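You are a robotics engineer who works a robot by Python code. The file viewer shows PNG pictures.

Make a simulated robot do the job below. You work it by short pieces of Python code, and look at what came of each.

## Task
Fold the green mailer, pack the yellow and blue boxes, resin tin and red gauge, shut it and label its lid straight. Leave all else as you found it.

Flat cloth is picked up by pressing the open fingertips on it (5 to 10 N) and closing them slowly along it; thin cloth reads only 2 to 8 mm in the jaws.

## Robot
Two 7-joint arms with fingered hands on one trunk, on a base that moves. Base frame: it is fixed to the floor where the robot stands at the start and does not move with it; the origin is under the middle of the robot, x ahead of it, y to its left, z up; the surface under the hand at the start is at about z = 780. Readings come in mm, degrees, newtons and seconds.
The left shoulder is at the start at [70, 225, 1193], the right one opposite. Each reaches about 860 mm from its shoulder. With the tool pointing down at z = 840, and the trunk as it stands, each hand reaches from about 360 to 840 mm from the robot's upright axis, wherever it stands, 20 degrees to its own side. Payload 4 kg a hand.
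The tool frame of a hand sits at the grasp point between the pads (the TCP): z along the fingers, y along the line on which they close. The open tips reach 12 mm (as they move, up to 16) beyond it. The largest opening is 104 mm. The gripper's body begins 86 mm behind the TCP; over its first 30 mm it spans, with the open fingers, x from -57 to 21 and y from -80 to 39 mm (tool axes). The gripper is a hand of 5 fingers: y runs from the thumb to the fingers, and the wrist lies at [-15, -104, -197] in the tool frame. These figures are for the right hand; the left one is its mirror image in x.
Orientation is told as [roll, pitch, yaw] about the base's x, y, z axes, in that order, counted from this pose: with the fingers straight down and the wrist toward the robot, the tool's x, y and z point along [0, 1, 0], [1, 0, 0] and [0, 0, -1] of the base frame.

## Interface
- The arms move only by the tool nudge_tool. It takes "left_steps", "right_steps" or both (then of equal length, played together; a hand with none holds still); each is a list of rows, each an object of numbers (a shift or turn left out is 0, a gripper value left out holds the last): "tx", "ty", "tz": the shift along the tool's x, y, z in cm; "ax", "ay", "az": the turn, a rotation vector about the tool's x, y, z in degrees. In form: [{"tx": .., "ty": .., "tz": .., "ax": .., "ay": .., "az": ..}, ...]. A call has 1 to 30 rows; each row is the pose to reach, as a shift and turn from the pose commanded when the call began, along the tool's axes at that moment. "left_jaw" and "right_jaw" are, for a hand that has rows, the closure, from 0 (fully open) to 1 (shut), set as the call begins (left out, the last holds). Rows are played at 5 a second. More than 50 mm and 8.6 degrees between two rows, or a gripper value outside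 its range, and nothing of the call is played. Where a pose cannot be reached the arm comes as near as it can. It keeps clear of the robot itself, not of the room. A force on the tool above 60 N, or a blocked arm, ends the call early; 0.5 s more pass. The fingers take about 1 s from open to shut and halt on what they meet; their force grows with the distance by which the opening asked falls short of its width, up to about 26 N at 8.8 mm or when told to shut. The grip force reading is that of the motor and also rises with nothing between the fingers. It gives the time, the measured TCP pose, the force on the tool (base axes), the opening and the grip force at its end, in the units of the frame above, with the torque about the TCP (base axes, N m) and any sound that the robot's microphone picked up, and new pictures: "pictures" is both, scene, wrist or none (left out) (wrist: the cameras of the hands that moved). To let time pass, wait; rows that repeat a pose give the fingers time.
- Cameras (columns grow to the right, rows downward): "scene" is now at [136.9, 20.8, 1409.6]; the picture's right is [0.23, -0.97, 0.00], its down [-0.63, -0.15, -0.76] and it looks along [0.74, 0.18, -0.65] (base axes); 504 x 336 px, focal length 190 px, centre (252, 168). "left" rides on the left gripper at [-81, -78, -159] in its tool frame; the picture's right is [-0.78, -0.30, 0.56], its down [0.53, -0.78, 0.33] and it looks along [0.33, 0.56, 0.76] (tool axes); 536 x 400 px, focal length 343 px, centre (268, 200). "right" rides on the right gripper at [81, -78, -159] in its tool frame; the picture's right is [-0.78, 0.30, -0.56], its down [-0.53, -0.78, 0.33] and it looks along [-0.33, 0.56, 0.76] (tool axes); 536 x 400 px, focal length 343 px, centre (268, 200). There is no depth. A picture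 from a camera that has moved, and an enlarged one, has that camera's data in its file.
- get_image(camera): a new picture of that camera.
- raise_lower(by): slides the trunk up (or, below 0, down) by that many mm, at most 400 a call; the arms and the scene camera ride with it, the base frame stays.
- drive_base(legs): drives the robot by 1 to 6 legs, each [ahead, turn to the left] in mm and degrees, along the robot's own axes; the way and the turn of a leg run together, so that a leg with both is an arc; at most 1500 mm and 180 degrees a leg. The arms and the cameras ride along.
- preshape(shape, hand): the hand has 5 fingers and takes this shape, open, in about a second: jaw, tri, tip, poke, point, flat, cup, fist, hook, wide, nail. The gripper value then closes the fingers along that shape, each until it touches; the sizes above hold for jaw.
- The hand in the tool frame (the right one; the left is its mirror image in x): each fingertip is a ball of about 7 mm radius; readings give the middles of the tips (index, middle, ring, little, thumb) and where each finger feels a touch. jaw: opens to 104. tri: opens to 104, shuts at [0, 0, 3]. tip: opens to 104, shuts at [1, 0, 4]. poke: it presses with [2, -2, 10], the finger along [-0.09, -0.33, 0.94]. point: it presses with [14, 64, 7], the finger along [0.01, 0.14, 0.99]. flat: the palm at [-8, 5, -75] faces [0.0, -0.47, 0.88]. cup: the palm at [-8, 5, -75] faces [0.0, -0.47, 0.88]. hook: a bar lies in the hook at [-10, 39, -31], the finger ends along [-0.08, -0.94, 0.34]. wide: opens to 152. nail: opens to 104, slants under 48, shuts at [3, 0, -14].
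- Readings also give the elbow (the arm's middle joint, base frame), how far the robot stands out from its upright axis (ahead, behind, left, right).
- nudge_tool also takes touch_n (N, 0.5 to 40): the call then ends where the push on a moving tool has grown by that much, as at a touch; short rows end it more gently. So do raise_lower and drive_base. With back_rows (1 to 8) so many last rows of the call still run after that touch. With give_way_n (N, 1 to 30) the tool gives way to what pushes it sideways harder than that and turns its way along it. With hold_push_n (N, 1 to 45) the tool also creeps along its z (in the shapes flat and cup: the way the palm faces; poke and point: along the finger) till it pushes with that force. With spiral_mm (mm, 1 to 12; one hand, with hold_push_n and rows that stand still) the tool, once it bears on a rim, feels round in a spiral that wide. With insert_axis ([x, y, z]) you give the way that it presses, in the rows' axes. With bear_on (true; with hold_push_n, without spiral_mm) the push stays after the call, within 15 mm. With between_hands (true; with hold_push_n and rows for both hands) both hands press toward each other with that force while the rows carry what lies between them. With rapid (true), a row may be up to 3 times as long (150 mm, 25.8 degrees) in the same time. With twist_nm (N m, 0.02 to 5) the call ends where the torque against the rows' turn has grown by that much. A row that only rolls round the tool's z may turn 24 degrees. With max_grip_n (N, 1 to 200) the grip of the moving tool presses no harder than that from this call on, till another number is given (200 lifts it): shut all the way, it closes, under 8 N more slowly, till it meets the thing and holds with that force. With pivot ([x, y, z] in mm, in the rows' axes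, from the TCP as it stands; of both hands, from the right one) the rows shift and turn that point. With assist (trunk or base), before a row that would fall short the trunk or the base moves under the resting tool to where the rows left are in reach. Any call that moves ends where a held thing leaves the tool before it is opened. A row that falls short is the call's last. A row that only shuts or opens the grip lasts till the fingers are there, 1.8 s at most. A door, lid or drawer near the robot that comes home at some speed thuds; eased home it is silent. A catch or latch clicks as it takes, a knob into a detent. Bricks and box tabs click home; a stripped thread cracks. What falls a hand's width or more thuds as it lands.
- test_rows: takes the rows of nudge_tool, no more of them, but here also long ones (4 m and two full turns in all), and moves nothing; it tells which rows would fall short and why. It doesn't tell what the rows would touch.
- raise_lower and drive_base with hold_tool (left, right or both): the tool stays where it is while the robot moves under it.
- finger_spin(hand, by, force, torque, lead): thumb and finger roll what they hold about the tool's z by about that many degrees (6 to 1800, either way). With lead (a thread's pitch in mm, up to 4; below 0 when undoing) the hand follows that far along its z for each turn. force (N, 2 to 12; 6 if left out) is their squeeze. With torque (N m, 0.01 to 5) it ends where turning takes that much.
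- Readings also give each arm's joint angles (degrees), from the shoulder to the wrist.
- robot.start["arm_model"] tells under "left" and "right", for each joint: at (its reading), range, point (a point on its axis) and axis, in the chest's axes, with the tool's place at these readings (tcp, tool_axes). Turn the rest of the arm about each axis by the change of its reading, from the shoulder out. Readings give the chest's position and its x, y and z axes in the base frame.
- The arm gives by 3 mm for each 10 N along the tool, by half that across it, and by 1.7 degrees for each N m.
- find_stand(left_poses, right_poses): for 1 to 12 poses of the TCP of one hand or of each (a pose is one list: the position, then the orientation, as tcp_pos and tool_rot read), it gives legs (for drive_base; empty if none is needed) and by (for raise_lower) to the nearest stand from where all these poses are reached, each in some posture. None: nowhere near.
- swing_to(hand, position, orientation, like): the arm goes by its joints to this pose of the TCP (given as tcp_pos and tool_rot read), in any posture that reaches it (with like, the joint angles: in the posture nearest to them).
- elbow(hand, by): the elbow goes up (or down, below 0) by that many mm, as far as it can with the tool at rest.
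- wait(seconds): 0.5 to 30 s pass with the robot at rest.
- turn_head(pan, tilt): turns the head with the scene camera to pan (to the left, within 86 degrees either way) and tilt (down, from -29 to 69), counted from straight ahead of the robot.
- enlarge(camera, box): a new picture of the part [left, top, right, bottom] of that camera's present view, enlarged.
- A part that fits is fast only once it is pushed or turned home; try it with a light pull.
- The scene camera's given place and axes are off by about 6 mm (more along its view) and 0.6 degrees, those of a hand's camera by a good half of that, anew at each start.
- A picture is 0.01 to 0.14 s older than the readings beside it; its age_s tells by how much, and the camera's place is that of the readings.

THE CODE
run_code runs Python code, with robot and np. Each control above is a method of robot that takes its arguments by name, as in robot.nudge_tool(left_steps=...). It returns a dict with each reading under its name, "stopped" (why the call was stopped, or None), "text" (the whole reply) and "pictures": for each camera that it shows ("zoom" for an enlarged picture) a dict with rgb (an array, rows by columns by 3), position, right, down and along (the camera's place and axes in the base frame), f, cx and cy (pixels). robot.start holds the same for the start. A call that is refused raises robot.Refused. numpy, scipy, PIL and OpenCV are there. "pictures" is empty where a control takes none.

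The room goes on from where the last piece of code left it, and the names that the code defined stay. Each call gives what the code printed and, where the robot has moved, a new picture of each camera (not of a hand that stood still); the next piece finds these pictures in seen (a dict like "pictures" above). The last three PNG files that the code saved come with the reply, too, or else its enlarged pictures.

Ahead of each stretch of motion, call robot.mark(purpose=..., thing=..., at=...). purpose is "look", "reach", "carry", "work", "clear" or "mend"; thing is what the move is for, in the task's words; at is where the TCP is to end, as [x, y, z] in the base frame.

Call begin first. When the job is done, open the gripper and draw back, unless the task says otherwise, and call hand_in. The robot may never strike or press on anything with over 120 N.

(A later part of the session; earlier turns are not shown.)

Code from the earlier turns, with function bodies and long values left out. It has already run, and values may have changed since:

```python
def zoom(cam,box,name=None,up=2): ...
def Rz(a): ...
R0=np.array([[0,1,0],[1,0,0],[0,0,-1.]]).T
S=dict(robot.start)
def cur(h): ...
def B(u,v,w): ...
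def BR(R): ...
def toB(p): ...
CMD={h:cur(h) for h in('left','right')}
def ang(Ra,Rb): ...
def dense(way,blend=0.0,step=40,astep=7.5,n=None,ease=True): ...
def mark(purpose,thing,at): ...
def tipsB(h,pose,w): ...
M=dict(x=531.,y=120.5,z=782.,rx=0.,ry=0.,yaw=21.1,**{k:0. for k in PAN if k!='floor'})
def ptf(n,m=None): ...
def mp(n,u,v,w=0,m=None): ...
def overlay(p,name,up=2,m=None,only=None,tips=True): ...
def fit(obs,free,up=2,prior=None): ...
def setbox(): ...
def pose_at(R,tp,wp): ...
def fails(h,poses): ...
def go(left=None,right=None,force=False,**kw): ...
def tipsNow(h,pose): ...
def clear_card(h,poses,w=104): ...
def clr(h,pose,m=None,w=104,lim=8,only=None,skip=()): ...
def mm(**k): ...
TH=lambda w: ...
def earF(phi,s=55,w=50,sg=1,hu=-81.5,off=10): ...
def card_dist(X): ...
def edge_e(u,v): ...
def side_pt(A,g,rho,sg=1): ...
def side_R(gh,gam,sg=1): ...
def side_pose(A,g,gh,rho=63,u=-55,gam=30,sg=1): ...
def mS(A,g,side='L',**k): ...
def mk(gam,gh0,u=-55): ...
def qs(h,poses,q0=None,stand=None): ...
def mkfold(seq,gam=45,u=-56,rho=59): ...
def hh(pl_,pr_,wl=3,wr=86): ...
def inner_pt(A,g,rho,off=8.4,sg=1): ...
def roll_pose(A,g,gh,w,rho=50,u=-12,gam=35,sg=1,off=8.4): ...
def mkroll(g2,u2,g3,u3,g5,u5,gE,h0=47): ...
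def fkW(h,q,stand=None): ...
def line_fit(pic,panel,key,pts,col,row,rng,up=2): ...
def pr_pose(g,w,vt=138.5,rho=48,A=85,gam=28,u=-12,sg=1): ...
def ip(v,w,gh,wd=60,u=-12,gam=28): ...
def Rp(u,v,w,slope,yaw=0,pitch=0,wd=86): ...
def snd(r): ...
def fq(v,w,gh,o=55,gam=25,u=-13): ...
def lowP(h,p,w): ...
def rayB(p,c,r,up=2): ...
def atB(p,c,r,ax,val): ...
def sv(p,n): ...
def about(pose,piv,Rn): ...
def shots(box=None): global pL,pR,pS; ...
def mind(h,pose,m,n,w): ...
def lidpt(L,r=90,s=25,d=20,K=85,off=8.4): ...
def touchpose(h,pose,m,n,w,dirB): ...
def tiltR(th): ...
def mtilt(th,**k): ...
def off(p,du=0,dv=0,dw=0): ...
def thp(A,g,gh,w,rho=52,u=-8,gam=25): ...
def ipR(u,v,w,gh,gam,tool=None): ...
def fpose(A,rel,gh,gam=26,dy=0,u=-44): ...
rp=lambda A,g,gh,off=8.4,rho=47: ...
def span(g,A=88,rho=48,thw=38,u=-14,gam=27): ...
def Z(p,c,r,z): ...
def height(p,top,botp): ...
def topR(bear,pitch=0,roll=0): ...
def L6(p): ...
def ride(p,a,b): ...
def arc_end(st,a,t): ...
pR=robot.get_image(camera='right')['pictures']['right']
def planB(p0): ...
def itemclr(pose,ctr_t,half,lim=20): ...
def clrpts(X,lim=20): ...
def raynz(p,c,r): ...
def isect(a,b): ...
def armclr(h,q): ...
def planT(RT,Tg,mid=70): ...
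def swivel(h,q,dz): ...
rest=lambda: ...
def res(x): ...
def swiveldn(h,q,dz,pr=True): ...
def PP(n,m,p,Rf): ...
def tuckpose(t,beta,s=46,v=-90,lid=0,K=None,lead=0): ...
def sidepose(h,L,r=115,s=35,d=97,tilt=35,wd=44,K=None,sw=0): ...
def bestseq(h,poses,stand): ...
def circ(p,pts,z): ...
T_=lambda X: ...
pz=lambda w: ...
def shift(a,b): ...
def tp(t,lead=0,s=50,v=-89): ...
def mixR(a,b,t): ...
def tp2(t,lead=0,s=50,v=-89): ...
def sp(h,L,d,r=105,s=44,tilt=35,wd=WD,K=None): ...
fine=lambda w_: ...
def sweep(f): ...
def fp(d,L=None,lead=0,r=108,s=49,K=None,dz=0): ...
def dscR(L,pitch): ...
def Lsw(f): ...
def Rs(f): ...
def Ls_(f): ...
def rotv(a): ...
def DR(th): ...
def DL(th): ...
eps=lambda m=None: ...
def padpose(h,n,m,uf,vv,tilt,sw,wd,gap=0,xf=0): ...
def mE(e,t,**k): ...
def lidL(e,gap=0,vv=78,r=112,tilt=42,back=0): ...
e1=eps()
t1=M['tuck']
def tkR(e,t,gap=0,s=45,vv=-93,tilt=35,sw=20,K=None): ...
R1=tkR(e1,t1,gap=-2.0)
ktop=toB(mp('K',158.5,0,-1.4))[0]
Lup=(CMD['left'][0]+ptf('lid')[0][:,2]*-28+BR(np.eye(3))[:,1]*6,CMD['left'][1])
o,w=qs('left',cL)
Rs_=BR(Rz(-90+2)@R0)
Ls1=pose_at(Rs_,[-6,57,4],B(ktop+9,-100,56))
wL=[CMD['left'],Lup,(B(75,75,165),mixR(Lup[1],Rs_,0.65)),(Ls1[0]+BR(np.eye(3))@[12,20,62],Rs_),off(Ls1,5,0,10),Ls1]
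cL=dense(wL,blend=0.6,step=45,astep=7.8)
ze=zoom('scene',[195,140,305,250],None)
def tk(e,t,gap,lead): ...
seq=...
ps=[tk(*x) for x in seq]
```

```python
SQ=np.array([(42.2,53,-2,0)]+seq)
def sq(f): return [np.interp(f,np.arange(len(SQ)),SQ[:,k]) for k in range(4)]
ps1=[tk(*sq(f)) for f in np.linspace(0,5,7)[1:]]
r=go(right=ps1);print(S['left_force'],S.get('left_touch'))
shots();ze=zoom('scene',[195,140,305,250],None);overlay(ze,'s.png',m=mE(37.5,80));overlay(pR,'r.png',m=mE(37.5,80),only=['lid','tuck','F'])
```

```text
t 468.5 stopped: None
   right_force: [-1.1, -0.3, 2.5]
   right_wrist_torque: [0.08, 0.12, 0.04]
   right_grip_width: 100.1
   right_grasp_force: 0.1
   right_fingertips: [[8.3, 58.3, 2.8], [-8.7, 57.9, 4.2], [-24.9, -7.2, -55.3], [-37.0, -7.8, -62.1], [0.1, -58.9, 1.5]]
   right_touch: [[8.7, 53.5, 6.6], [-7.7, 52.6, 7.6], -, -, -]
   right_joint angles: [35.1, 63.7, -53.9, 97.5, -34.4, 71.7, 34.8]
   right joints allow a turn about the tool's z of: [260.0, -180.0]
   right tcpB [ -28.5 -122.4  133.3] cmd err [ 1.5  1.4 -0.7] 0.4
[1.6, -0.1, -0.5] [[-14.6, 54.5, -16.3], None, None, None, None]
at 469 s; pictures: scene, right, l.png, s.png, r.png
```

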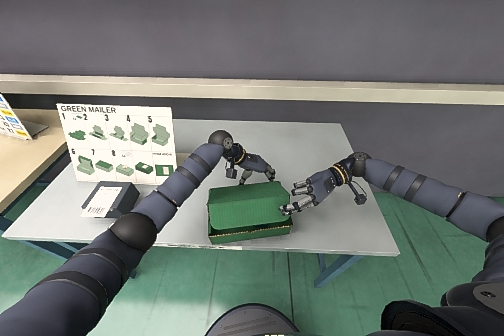

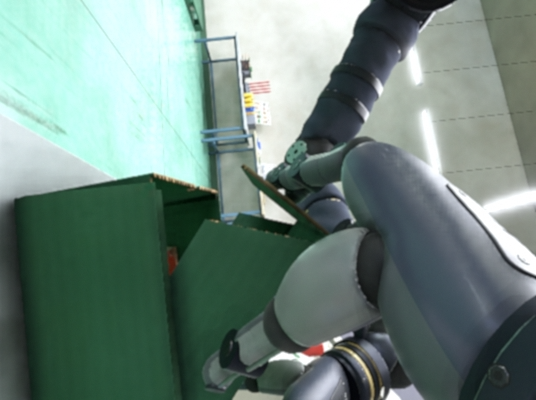

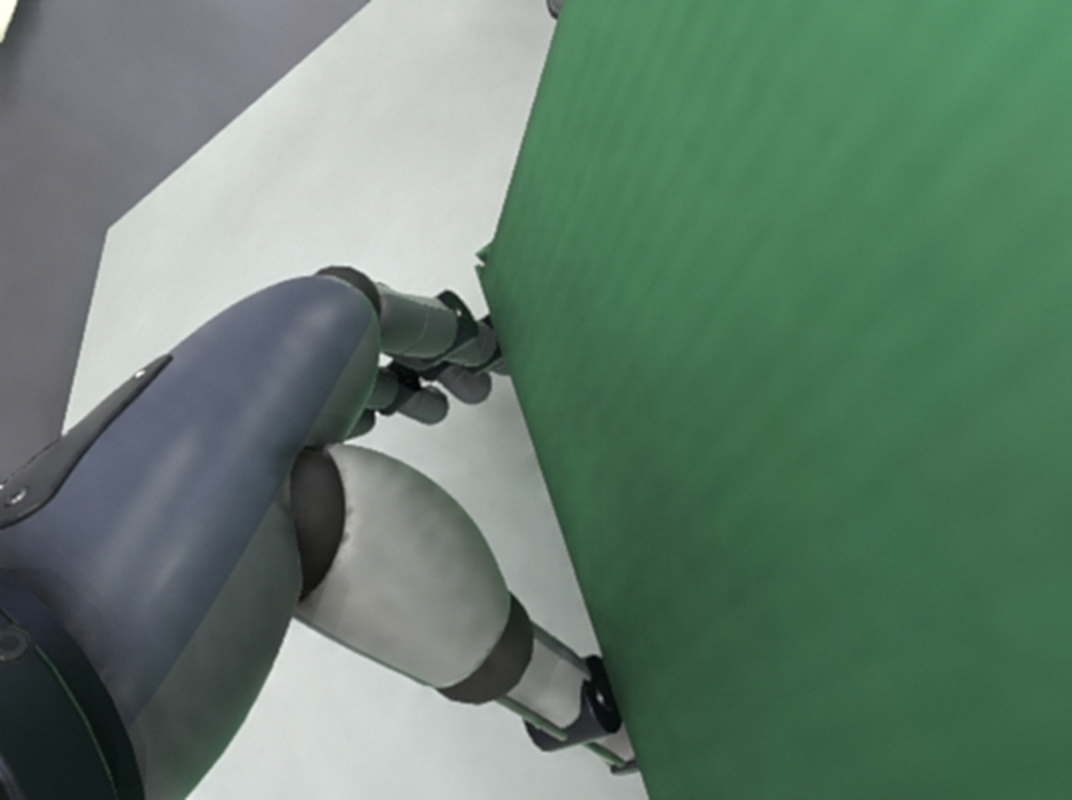

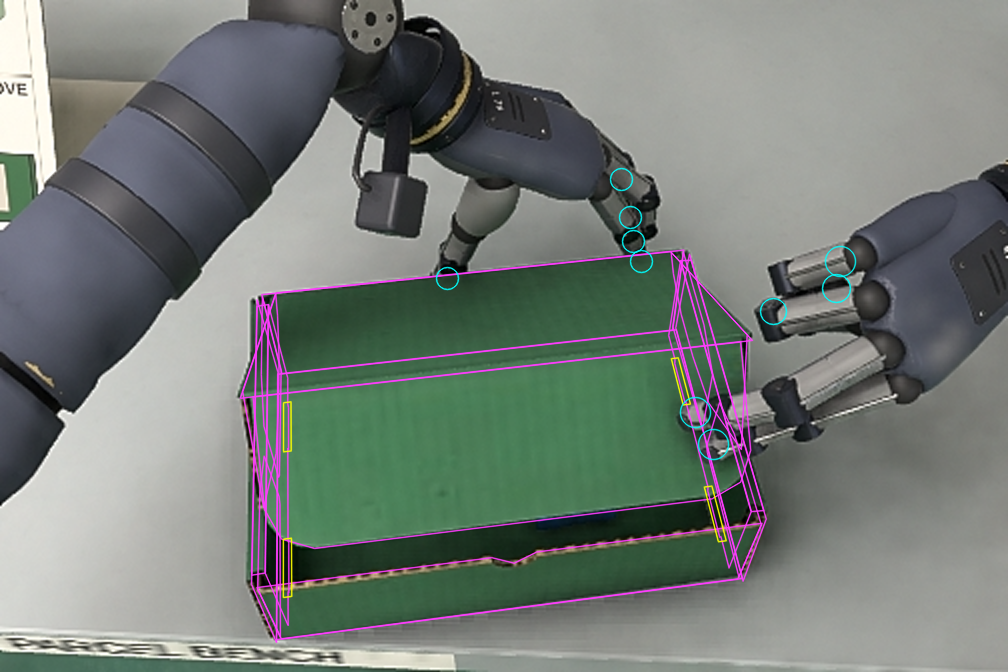

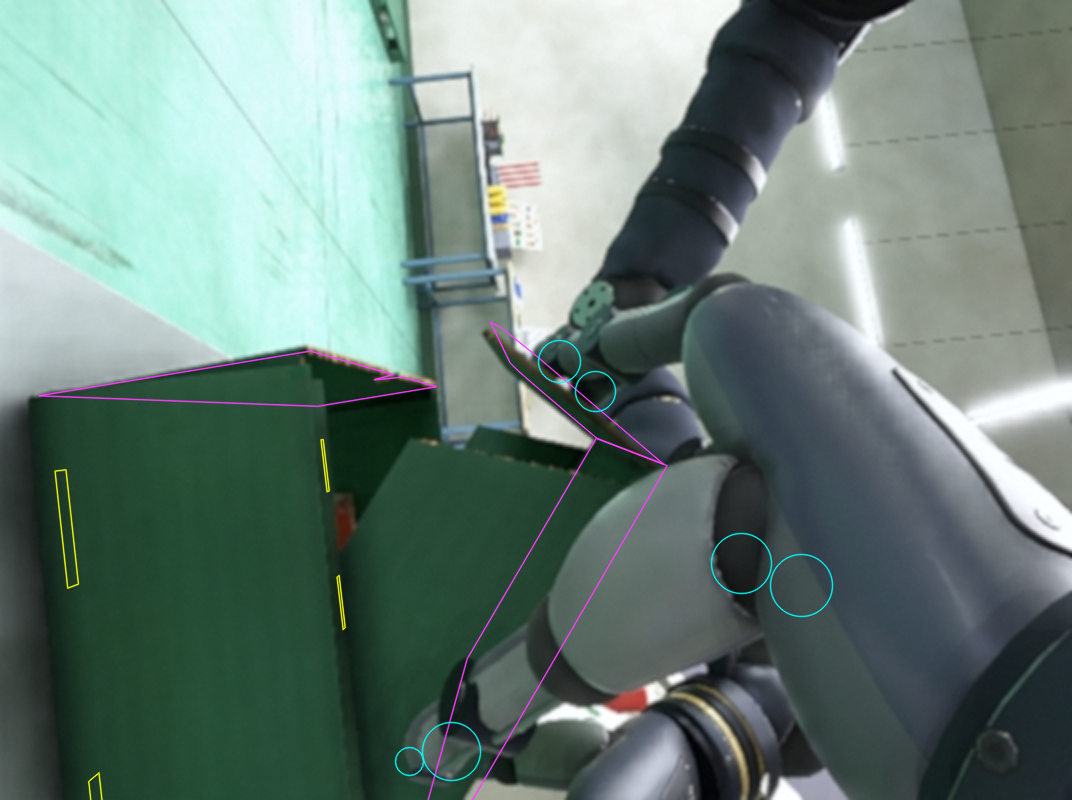

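```python
SQ[6:,2]=[-4,-4,-4,-3.5,-3.5]
ps2=[tk(*sq(f)) for f in np.linspace(5,10,6)[1:]]
r=go(right=ps2);print(S['left_force'],S.get('left_touch'))
shots();ze=zoom('scene',[195,140,305,250],None);overlay(ze,'s.png',m=mE(31.5,106));overlay(pR,'r.png',m=mE(31.5,106),only=['lid','tuck','F']);zr=zoom('right',[130,110,350,290],'z1.png')
```

```text
t 470.0 stopped: None
   right_force: [-3.3, 0.3, 3.3]
   right_wrist_torque: [0.02, 0.18, 0.08]
   right_grip_width: 101.2
   right_grasp_force: 0.1
   right_fingertips: [[7.8, 60.3, 2.1], [-8.5, 59.6, 4.9], [-24.9, -7.2, -55.3], [-37.0, -7.8, -62.1], [0.1, -58.9, 1.5]]
   right_touch: [[8.7, 56.0, 5.0], [-8.7, 55.4, 7.3], -, -, -]
   right_joint angles: [28.3, 67.1, -49.3, 103.6, -39.2, 62.0, 12.0]
   right joints allow a turn about the tool's z of: [140.0, -130.0]
   right tcpB [ -17.5 -123.1  126.6] cmd err [ 1.1  0.7 -0.8] 0.5
[2.2, 0.1, 0.6] [[-13.3, 47.9, -16.7], None, None, None, None]
at 470 s; pictures: scene, right, s.png, r.png, z1.png
```

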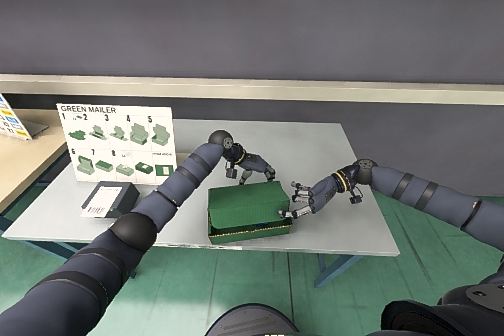

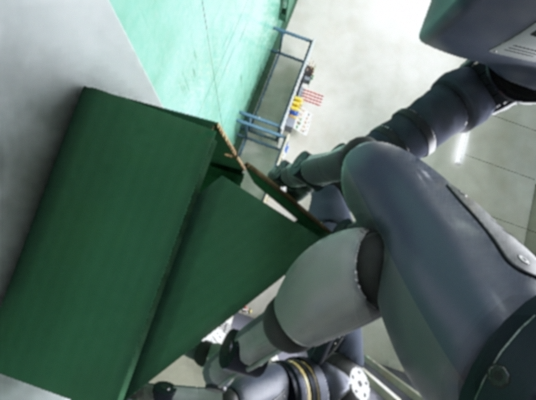

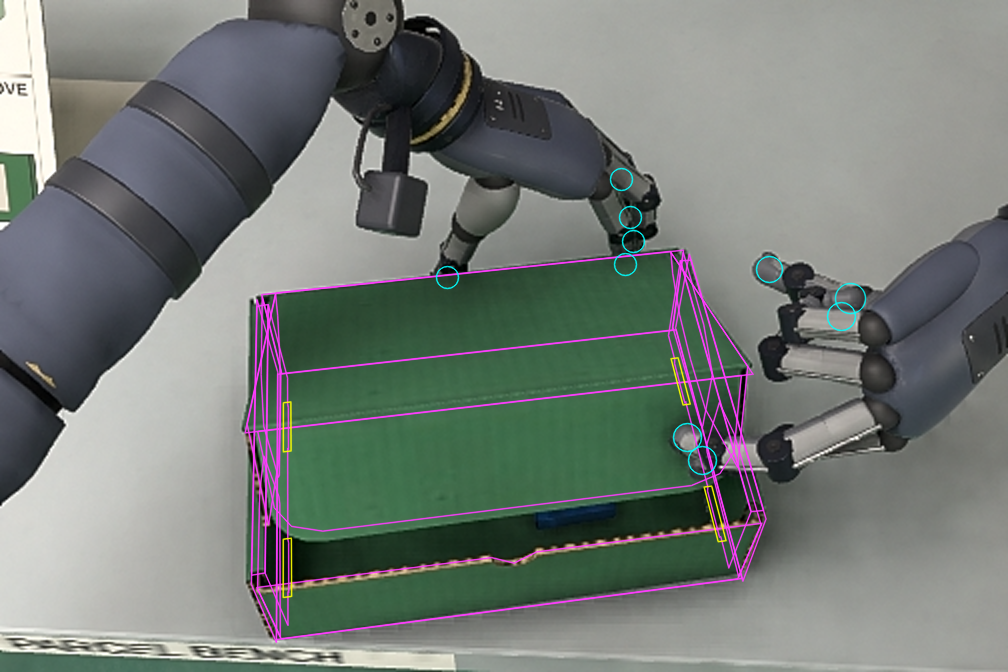

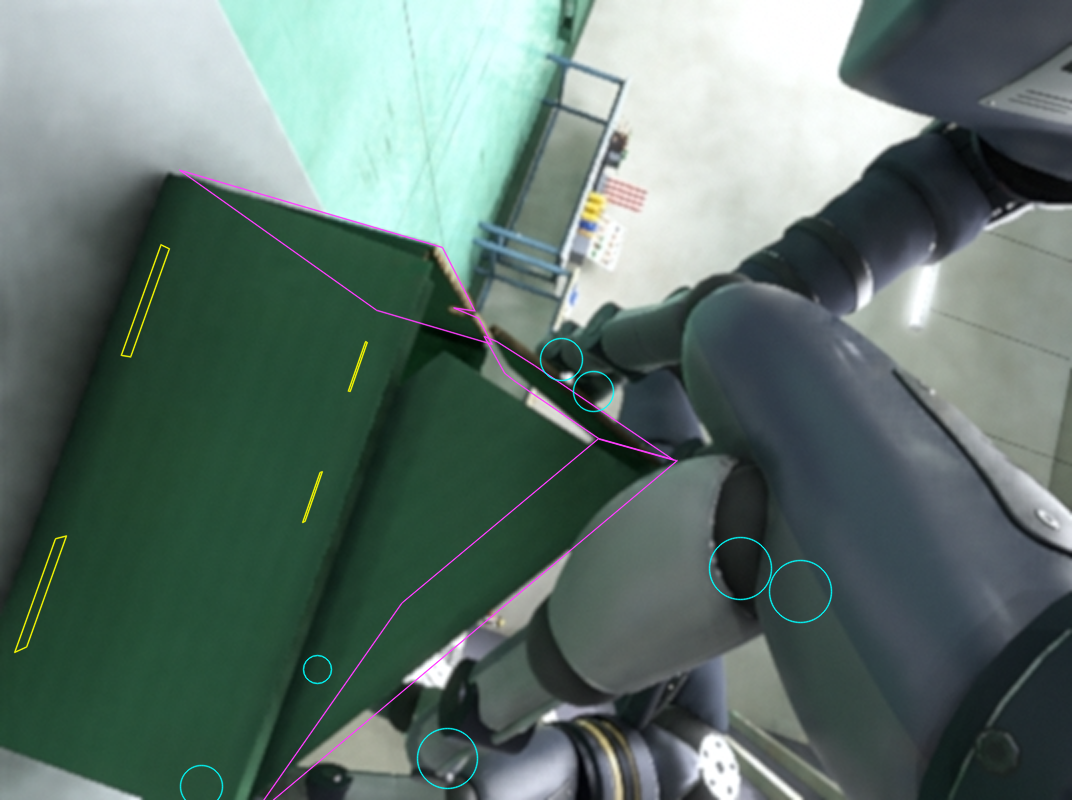

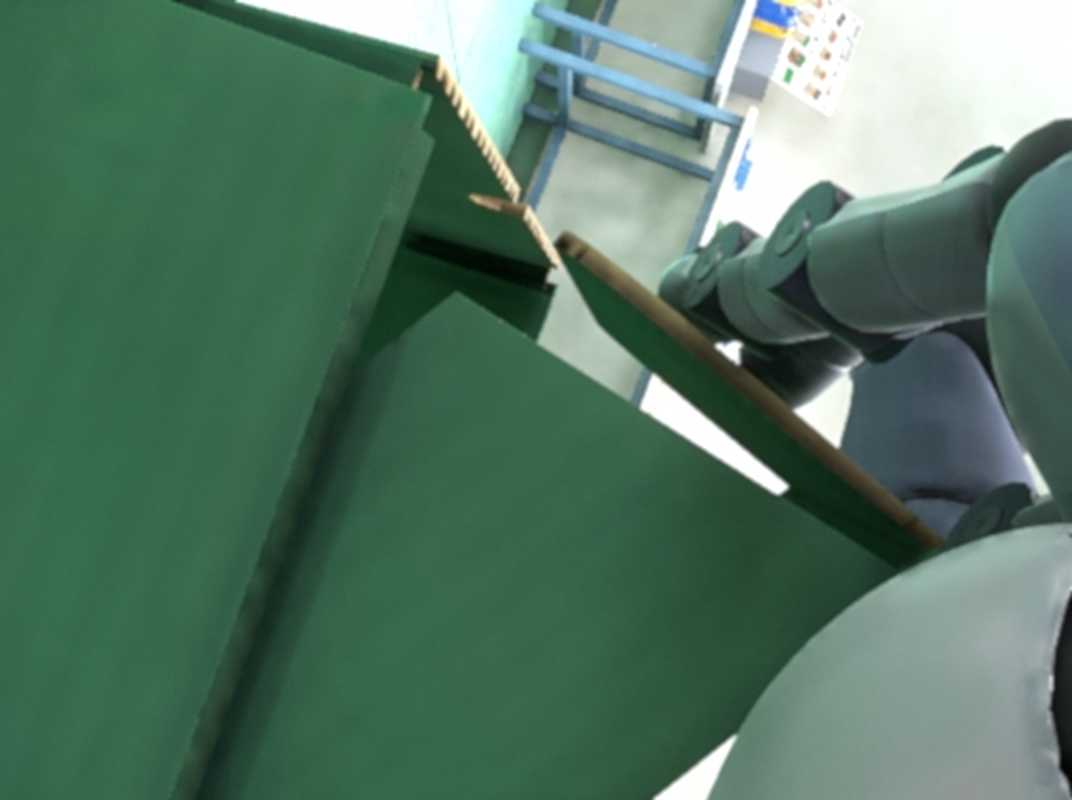

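```python
M.update(lid=180-M['K']-32,tuck=102)
fit([(ze,'F',(-158.5,123.5,0),252,589),(ze,'floor',(-81.5,123.5,-1.4),274,639),(ze,'F',(-158.5,-123.5,0),762,520),(ze,'floor',(-81.5,-123.5,-1.4),740,577),(ze,'lid',(318,115.5,-1.4),243,428),(ze,'lid',(318,-115.5,-1.4),750,365),(ze,'K',(158.5,-123.5,-1.4),683,248),
     (ze,'tuck',(388,90,-1.4),316,542),(ze,'tuck',(388,-90,-1.4),698,489),
     (zr,'dR',(287.5,-183,0),457,292),(zr,'F',(-158.5,-123.5,0),432,62),(zr,'F',(-158.5,123.5,0),558,266),(zr,'tuck',(388,-90,0),562,238),(zr,'tuck',(388,90,0),598,321),(pR,'floor',(-81.5,-123.5,-1.4),172,172)],['x','y','yaw','K','lid','tuck','dR','F'],prior={'K':0.2,'F':0.2})
setbox();hg=toB(mp('K',158.5,0));ft=toB(mp('F',-158.5,0,1.4));tp_=toB(mp('tuck',388,0,-1.4))
print('eps',eps(),hg.round(1),ft.round(1),tp_.round(1),'wall dist',np.linalg.norm(ft-hg).round(1),'tip radius',np.linalg.norm(tp_-hg).round(1))
R_,t_=ptf('tuck');P,R=cur('right');print([((P+R@np.array(t)-t_)@R_).round(1) for t in S['right_fingertips'][:2]],tipsNow('right',cur('right'))[[0,1,4]].round())
```

```text
{'x': 504.4, 'y': 137.4, 'yaw': 22.7, 'K': 86.0, 'lid': 62.3, 'tuck': 101.8, 'dR': 81.9, 'F': 87.0} res mm [2.  3.7 1.3 2.2 0.6 1.5 1.9 2.7 2.8 0.7 2.5 2.5 0.7 2.1 0.8]
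eps 31.64922237285957 [86.2 -0.  79. ] [-84.9  -0.   77.6] [-74.8  -0.   95.9] wall dist 171.0 tip radius 161.9
[array([363.9, -92.5,  -5.6]), array([349.1, -85.2,  -4.5])] [[ -71.  -93.  120.]
 [ -65.  -85.  134.]
 [  31. -154.  125.]]
at 470 s; pictures: none, as the robot has not moved
```

```python
hinge=mp('K',158.5,0);vax=Rz(M['yaw'])[:,1];cr=CMD['right']
ps3=[(hinge+rotv(-a)@(cr[0]-hinge),rotv(-a*0.7)@cr[1]) for a in (3,6,9,11,12.5)]
tipw=lambda p:p[0]+p[1]@[9,57,4]
ps3=[pose_at(p[1],[9,57,4],hinge+rotv(-a)@(tipw(cr)-hinge)) for p,a in zip(ps3,(3,6,9,11,12.5))]
print(toB(ps3[-1][0]+ps3[-1][1]@[81,-78,-159]).round(),clr('right',ps3[-1],mE(19,102),w=100,lim=8,skip=('tuck','lid')))
r=go(right=ps3,touch_n=6);print(S['left_force'])
shots();ze=zoom('scene',[195,140,305,250],None);overlay(ze,'s.png',m=mE(19,102));zr=zoom('right',[130,90,350,270],'z1.png')
```

```text
[ -57. -316.   87.] F:I1 7(-171,-100)
t 471.8 stopped: None
   right_force: [-3.5, -1.2, 2.7]
   right_wrist_torque: [0.0, 0.15, 0.09]
   right_grip_width: 100.3
   right_grasp_force: 0.1
   right_fingertips: [[8.8, 57.6, 2.9], [-8.7, 59.3, 3.6], [-24.9, -7.2, -55.3], [-37.0, -7.8, -62.1], [0.1, -58.9, 1.5]]
   right_touch: [[9.2, 53.7, 6.0], [-8.5, 54.9, 6.9], -, -, -]
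   right_joint angles: [22.2, 67.2, -48.4, 104.1, -40.2, 57.2, -0.3]
   right joints allow a turn about the tool's z of: [160.0, -110.0]
   right tcpB [ -27.  -123.5   99.1] cmd err [-0.   1.  -1.2] 0.4
[3.6, 0.9, -0.1]
at 472 s; pictures: scene, right, l.png, s.png, z1.png
```

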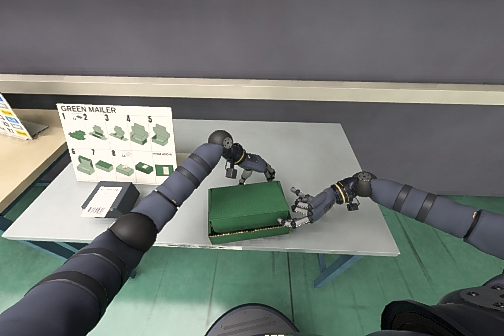

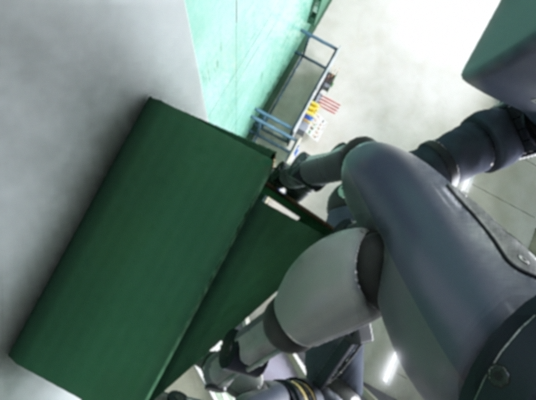

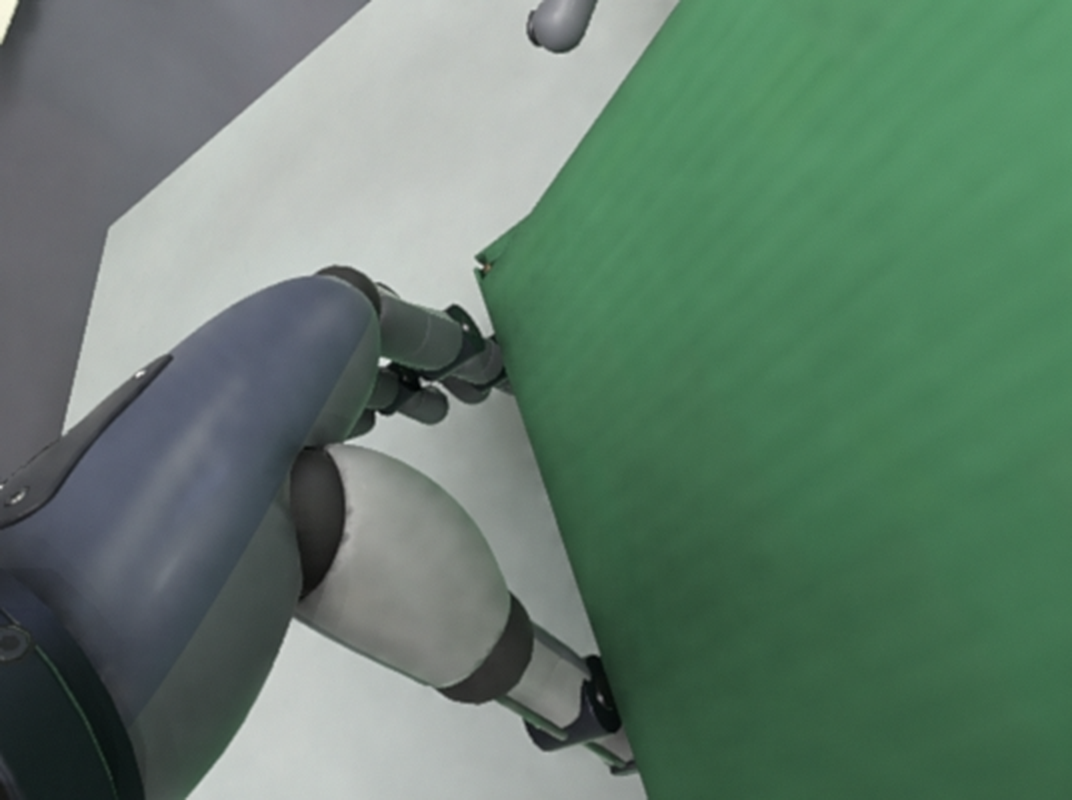

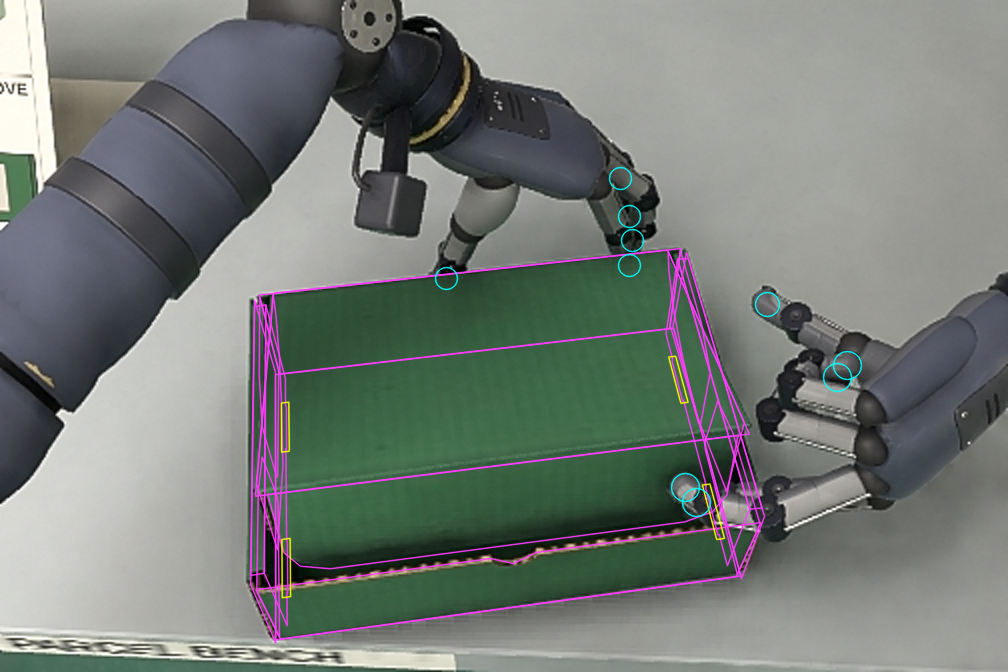

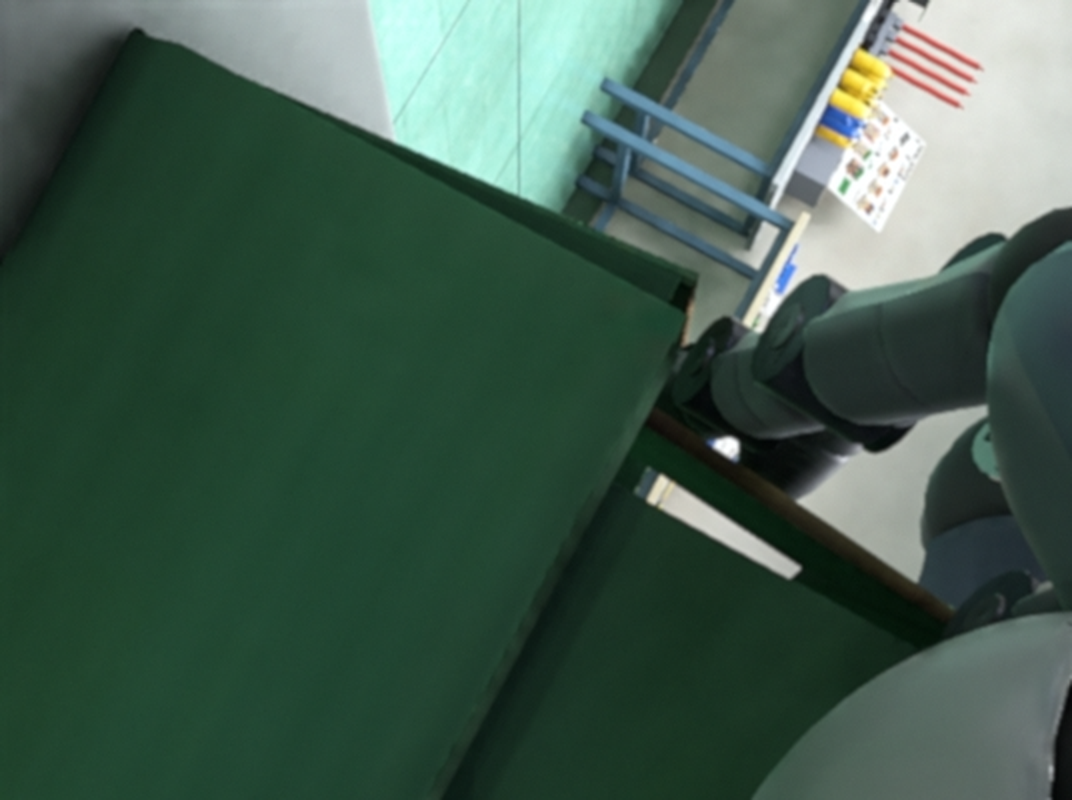

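```python
cr=CMD['right']
Raway=(off(cr,-35,-70,45)[0],cr[1])
mark('clear','tuck flap of the green mailer',Raway[0])
r=go(right=[off(cr,-5,0,0),off(cr,-11,0,1),off(cr,-18,-3,5),off(cr,-28,-28,22),off(cr,-34,-58,39),Raway]);print(S['left_force'])
shots();ze=zoom('scene',[195,140,305,250],None);overlay(ze,'s.png',m=mE(20,96))
```

```text
t 473.5 stopped: None
   right_force: [-0.7, 1.1, 0.2]
   right_wrist_torque: [-0.02, 0.02, 0.03]
   right_grip_width: 101.1
   right_grasp_force: 0.1
   right_fingertips: [[8.8, 57.6, 2.9], [-8.7, 59.3, 3.6], [-24.9, -7.2, -55.3], [-37.0, -7.8, -62.1], [0.1, -58.9, 1.5]]
   right_joint angles: [14.2, 84.0, -43.0, 108.6, -25.6, 61.5, -11.2]
   right joints allow a turn about the tool's z of: [210.0, -110.0]
   right tcpB [ -61.3 -194.6  145.3] cmd err [ 0.6 -0.1 -0. ] 0.2
[-0.1, 0.4, -0.7]
at 474 s; pictures: scene, right, r.png, l.png, s.png
```

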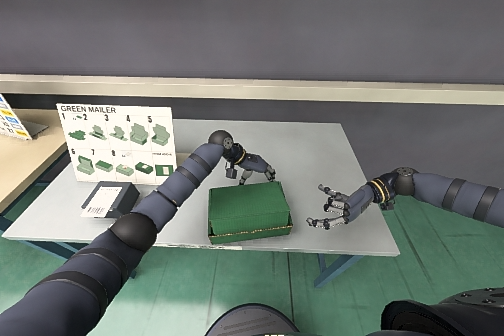

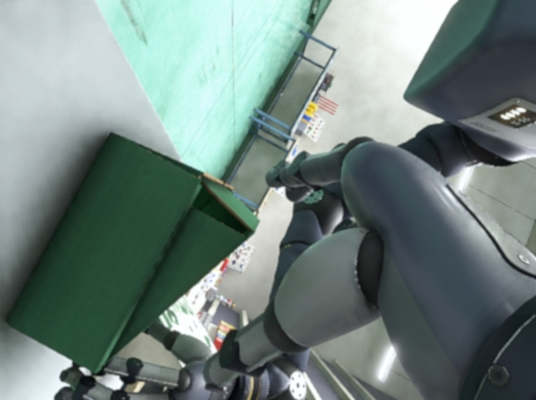

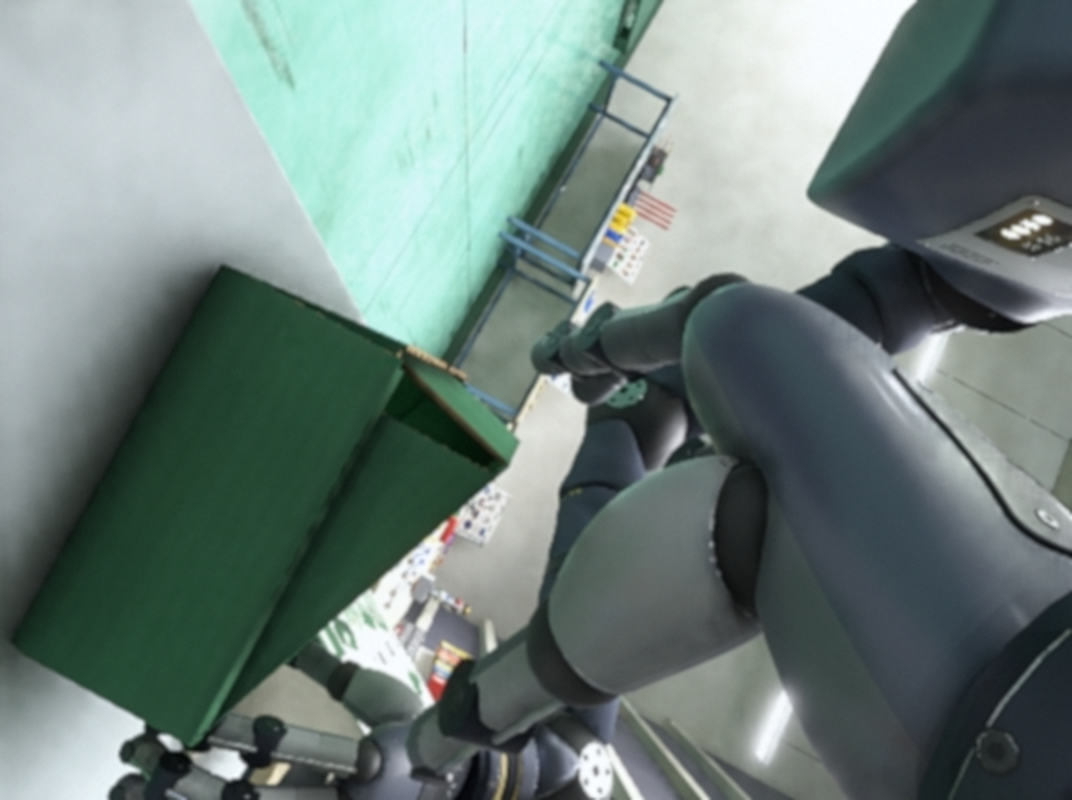

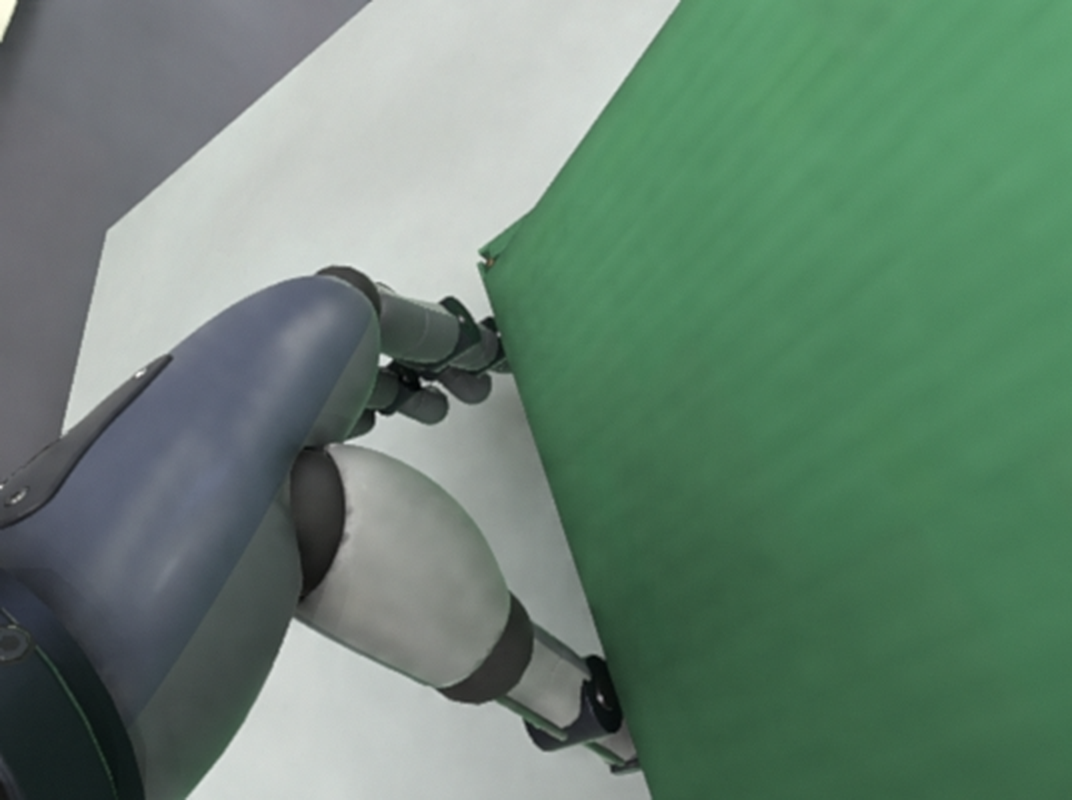

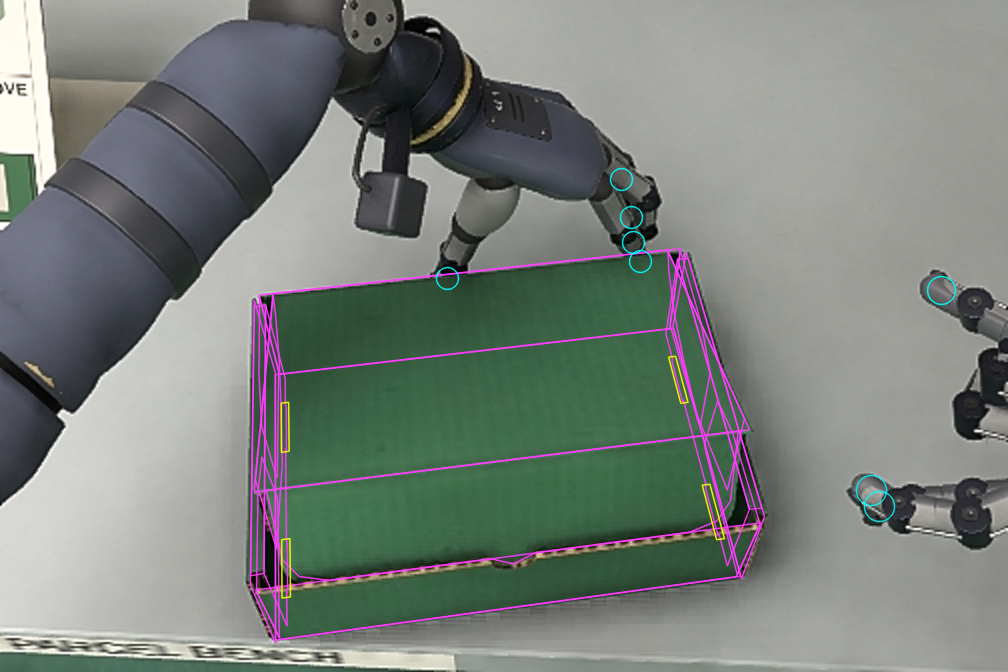

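```python
Rpz=BR(Rz(-90+3)@R0)
def pressL(e,gap=0,r_=132):
    X=mp('lid',158.5+r_,-57,-1.4,mE(e,95))+[0,0,8.3+gap];return pose_at(Rpz,[-6,58,4],X)
cl=CMD['left']
wL=[cl,off(cl,6,2,55),(B(50,-15,150),Rpz),pressL(20,gap=22),pressL(20,gap=4)]
cL=dense(wL,blend=0.5,step=40)
print([x for x in [clr('left',p,mE(20,96),w=102,lim=8) for p in dense(wL,blend=0.5,n=25)] if x],[armclr('left',q) for q in qs('left',cL)[0]][-1],hh(cL[-1],CMD['right'],102,100))
mark('work','lid of the green mailer',pressL(0)[0])
r=go(left=cL,quiet=True);print(r['stopped'],S['left_force'])
r=go(left=[pressL(e) for e in (17,13,9,5,2)]);print(snd(r))
ze=zoom('scene',[195,140,305,250],None);overlay(ze,'s.png',m=mE(2,90));pR=robot.get_image(camera='right')['pictures']['right'];sv(pR,'r.png')
```

```text
['K:I1 -0(160,-101) lid:I1 -0(150,-101)', 'K:I1 2(161,-101) lid:I1 2(149,-101)', 'K:I 3(161,-101) lid:I 3(148,-101)', 'lid:I 6(294,-56)'] 95 lid I1-R 104
None [0.5, -0.4, -0.5]
t 476.7 stopped: None
   left_force: [-0.6, 0.8, 2.2]
   left_wrist_torque: [-0.17, -0.12, -0.04]
   left_grip_width: 101.6
   left_grasp_force: 0.0
   left_fingertips: [[-6.2, 59.8, 2.5], [11.1, 58.4, 4.1], [26.9, 60.1, -0.2], [43.1, 56.4, -18.7], [-0.5, -60.0, 2.4]]
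   left_touch: [-, [6.3, 61.8, 12.1], -, -, -]
   left_joint angles: [39.8, 16.7, -53.2, 107.8, 60.4, -80.6, -22.7]
   left joints allow a turn about the tool's z of: [170.0, -100.0]
   left tcpB [-43.6   1.5  98.4] cmd err [-0.8  0.3  2.3] 0.3
[]
at 477 s; pictures: scene, left, s.png, r.png
```

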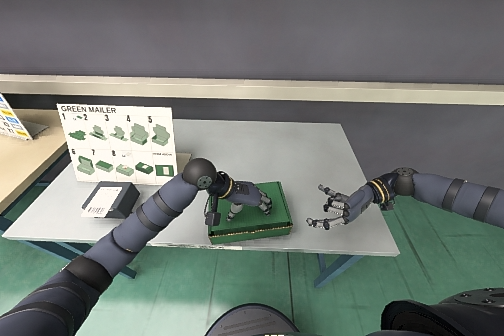

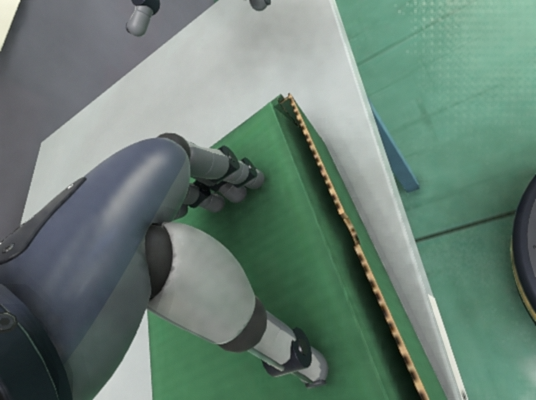

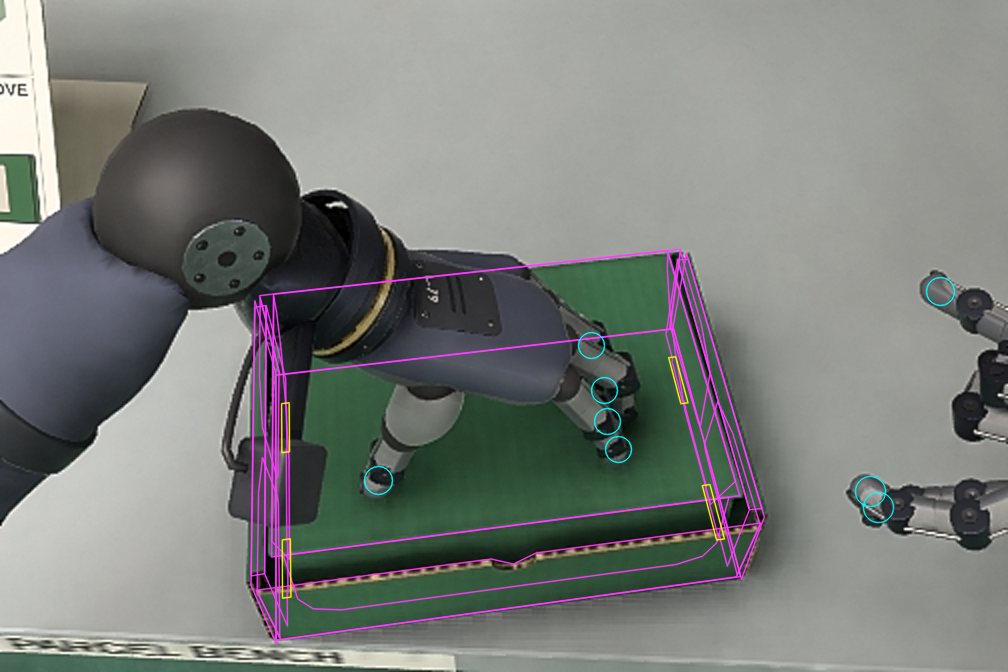

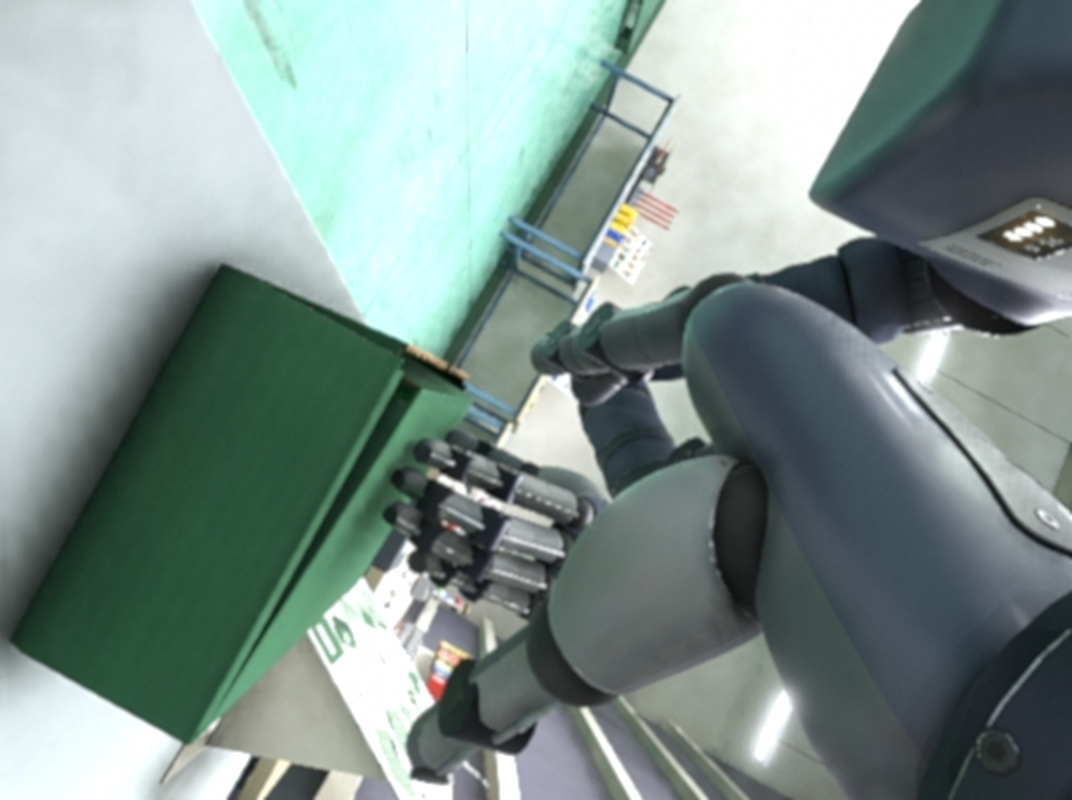

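```python
r=go(left=[pressL(e) for e in (0.5,-1,-2.5,-4,-5)],touch_n=7);print(snd(r))
ze=zoom('scene',[195,140,305,250],'s.png');zr=zoom('right',[60,130,260,380],'r.png');pL=robot.get_image(camera='left')['pictures']['left'];sv(pL,'l.png')
```

```text
t 478.4 stopped: stopped in row 5 (left hand): the force on the tool changed by as much as was asked; the commanded pose now lies on the row's line, as far along as the tool got
   left_force: [0.4, 0.8, 1.3]
   left_wrist_torque: [-0.08, -0.1, 0.05]
   left_grip_width: 101.7
   left_grasp_force: 0.0
   left_fingertips: [[-5.5, 58.1, 3.2], [11.9, 59.6, 4.4], [26.9, 60.1, -0.2], [43.1, 56.4, -18.7], [0.0, -59.5, 1.8]]
   left_touch: [-, [15.9, 62.9, 10.3], -, -, -]
   left_joint angles: [38.7, 17.0, -53.6, 107.0, 59.8, -79.0, -24.0]
   left joints allow a turn about the tool's z of: [170.0, -100.0]
   stopped in row 5 (left hand): the force on the tool changed by as much as was asked; the commanded pose now lies on the row's line, as far along as the tool got
   left tcpB [-43.7   1.3  87.2] cmd err [0. 0. 0.] 0.0
[]
at 478 s; pictures: scene, left, s.png, r.png, l.png
```

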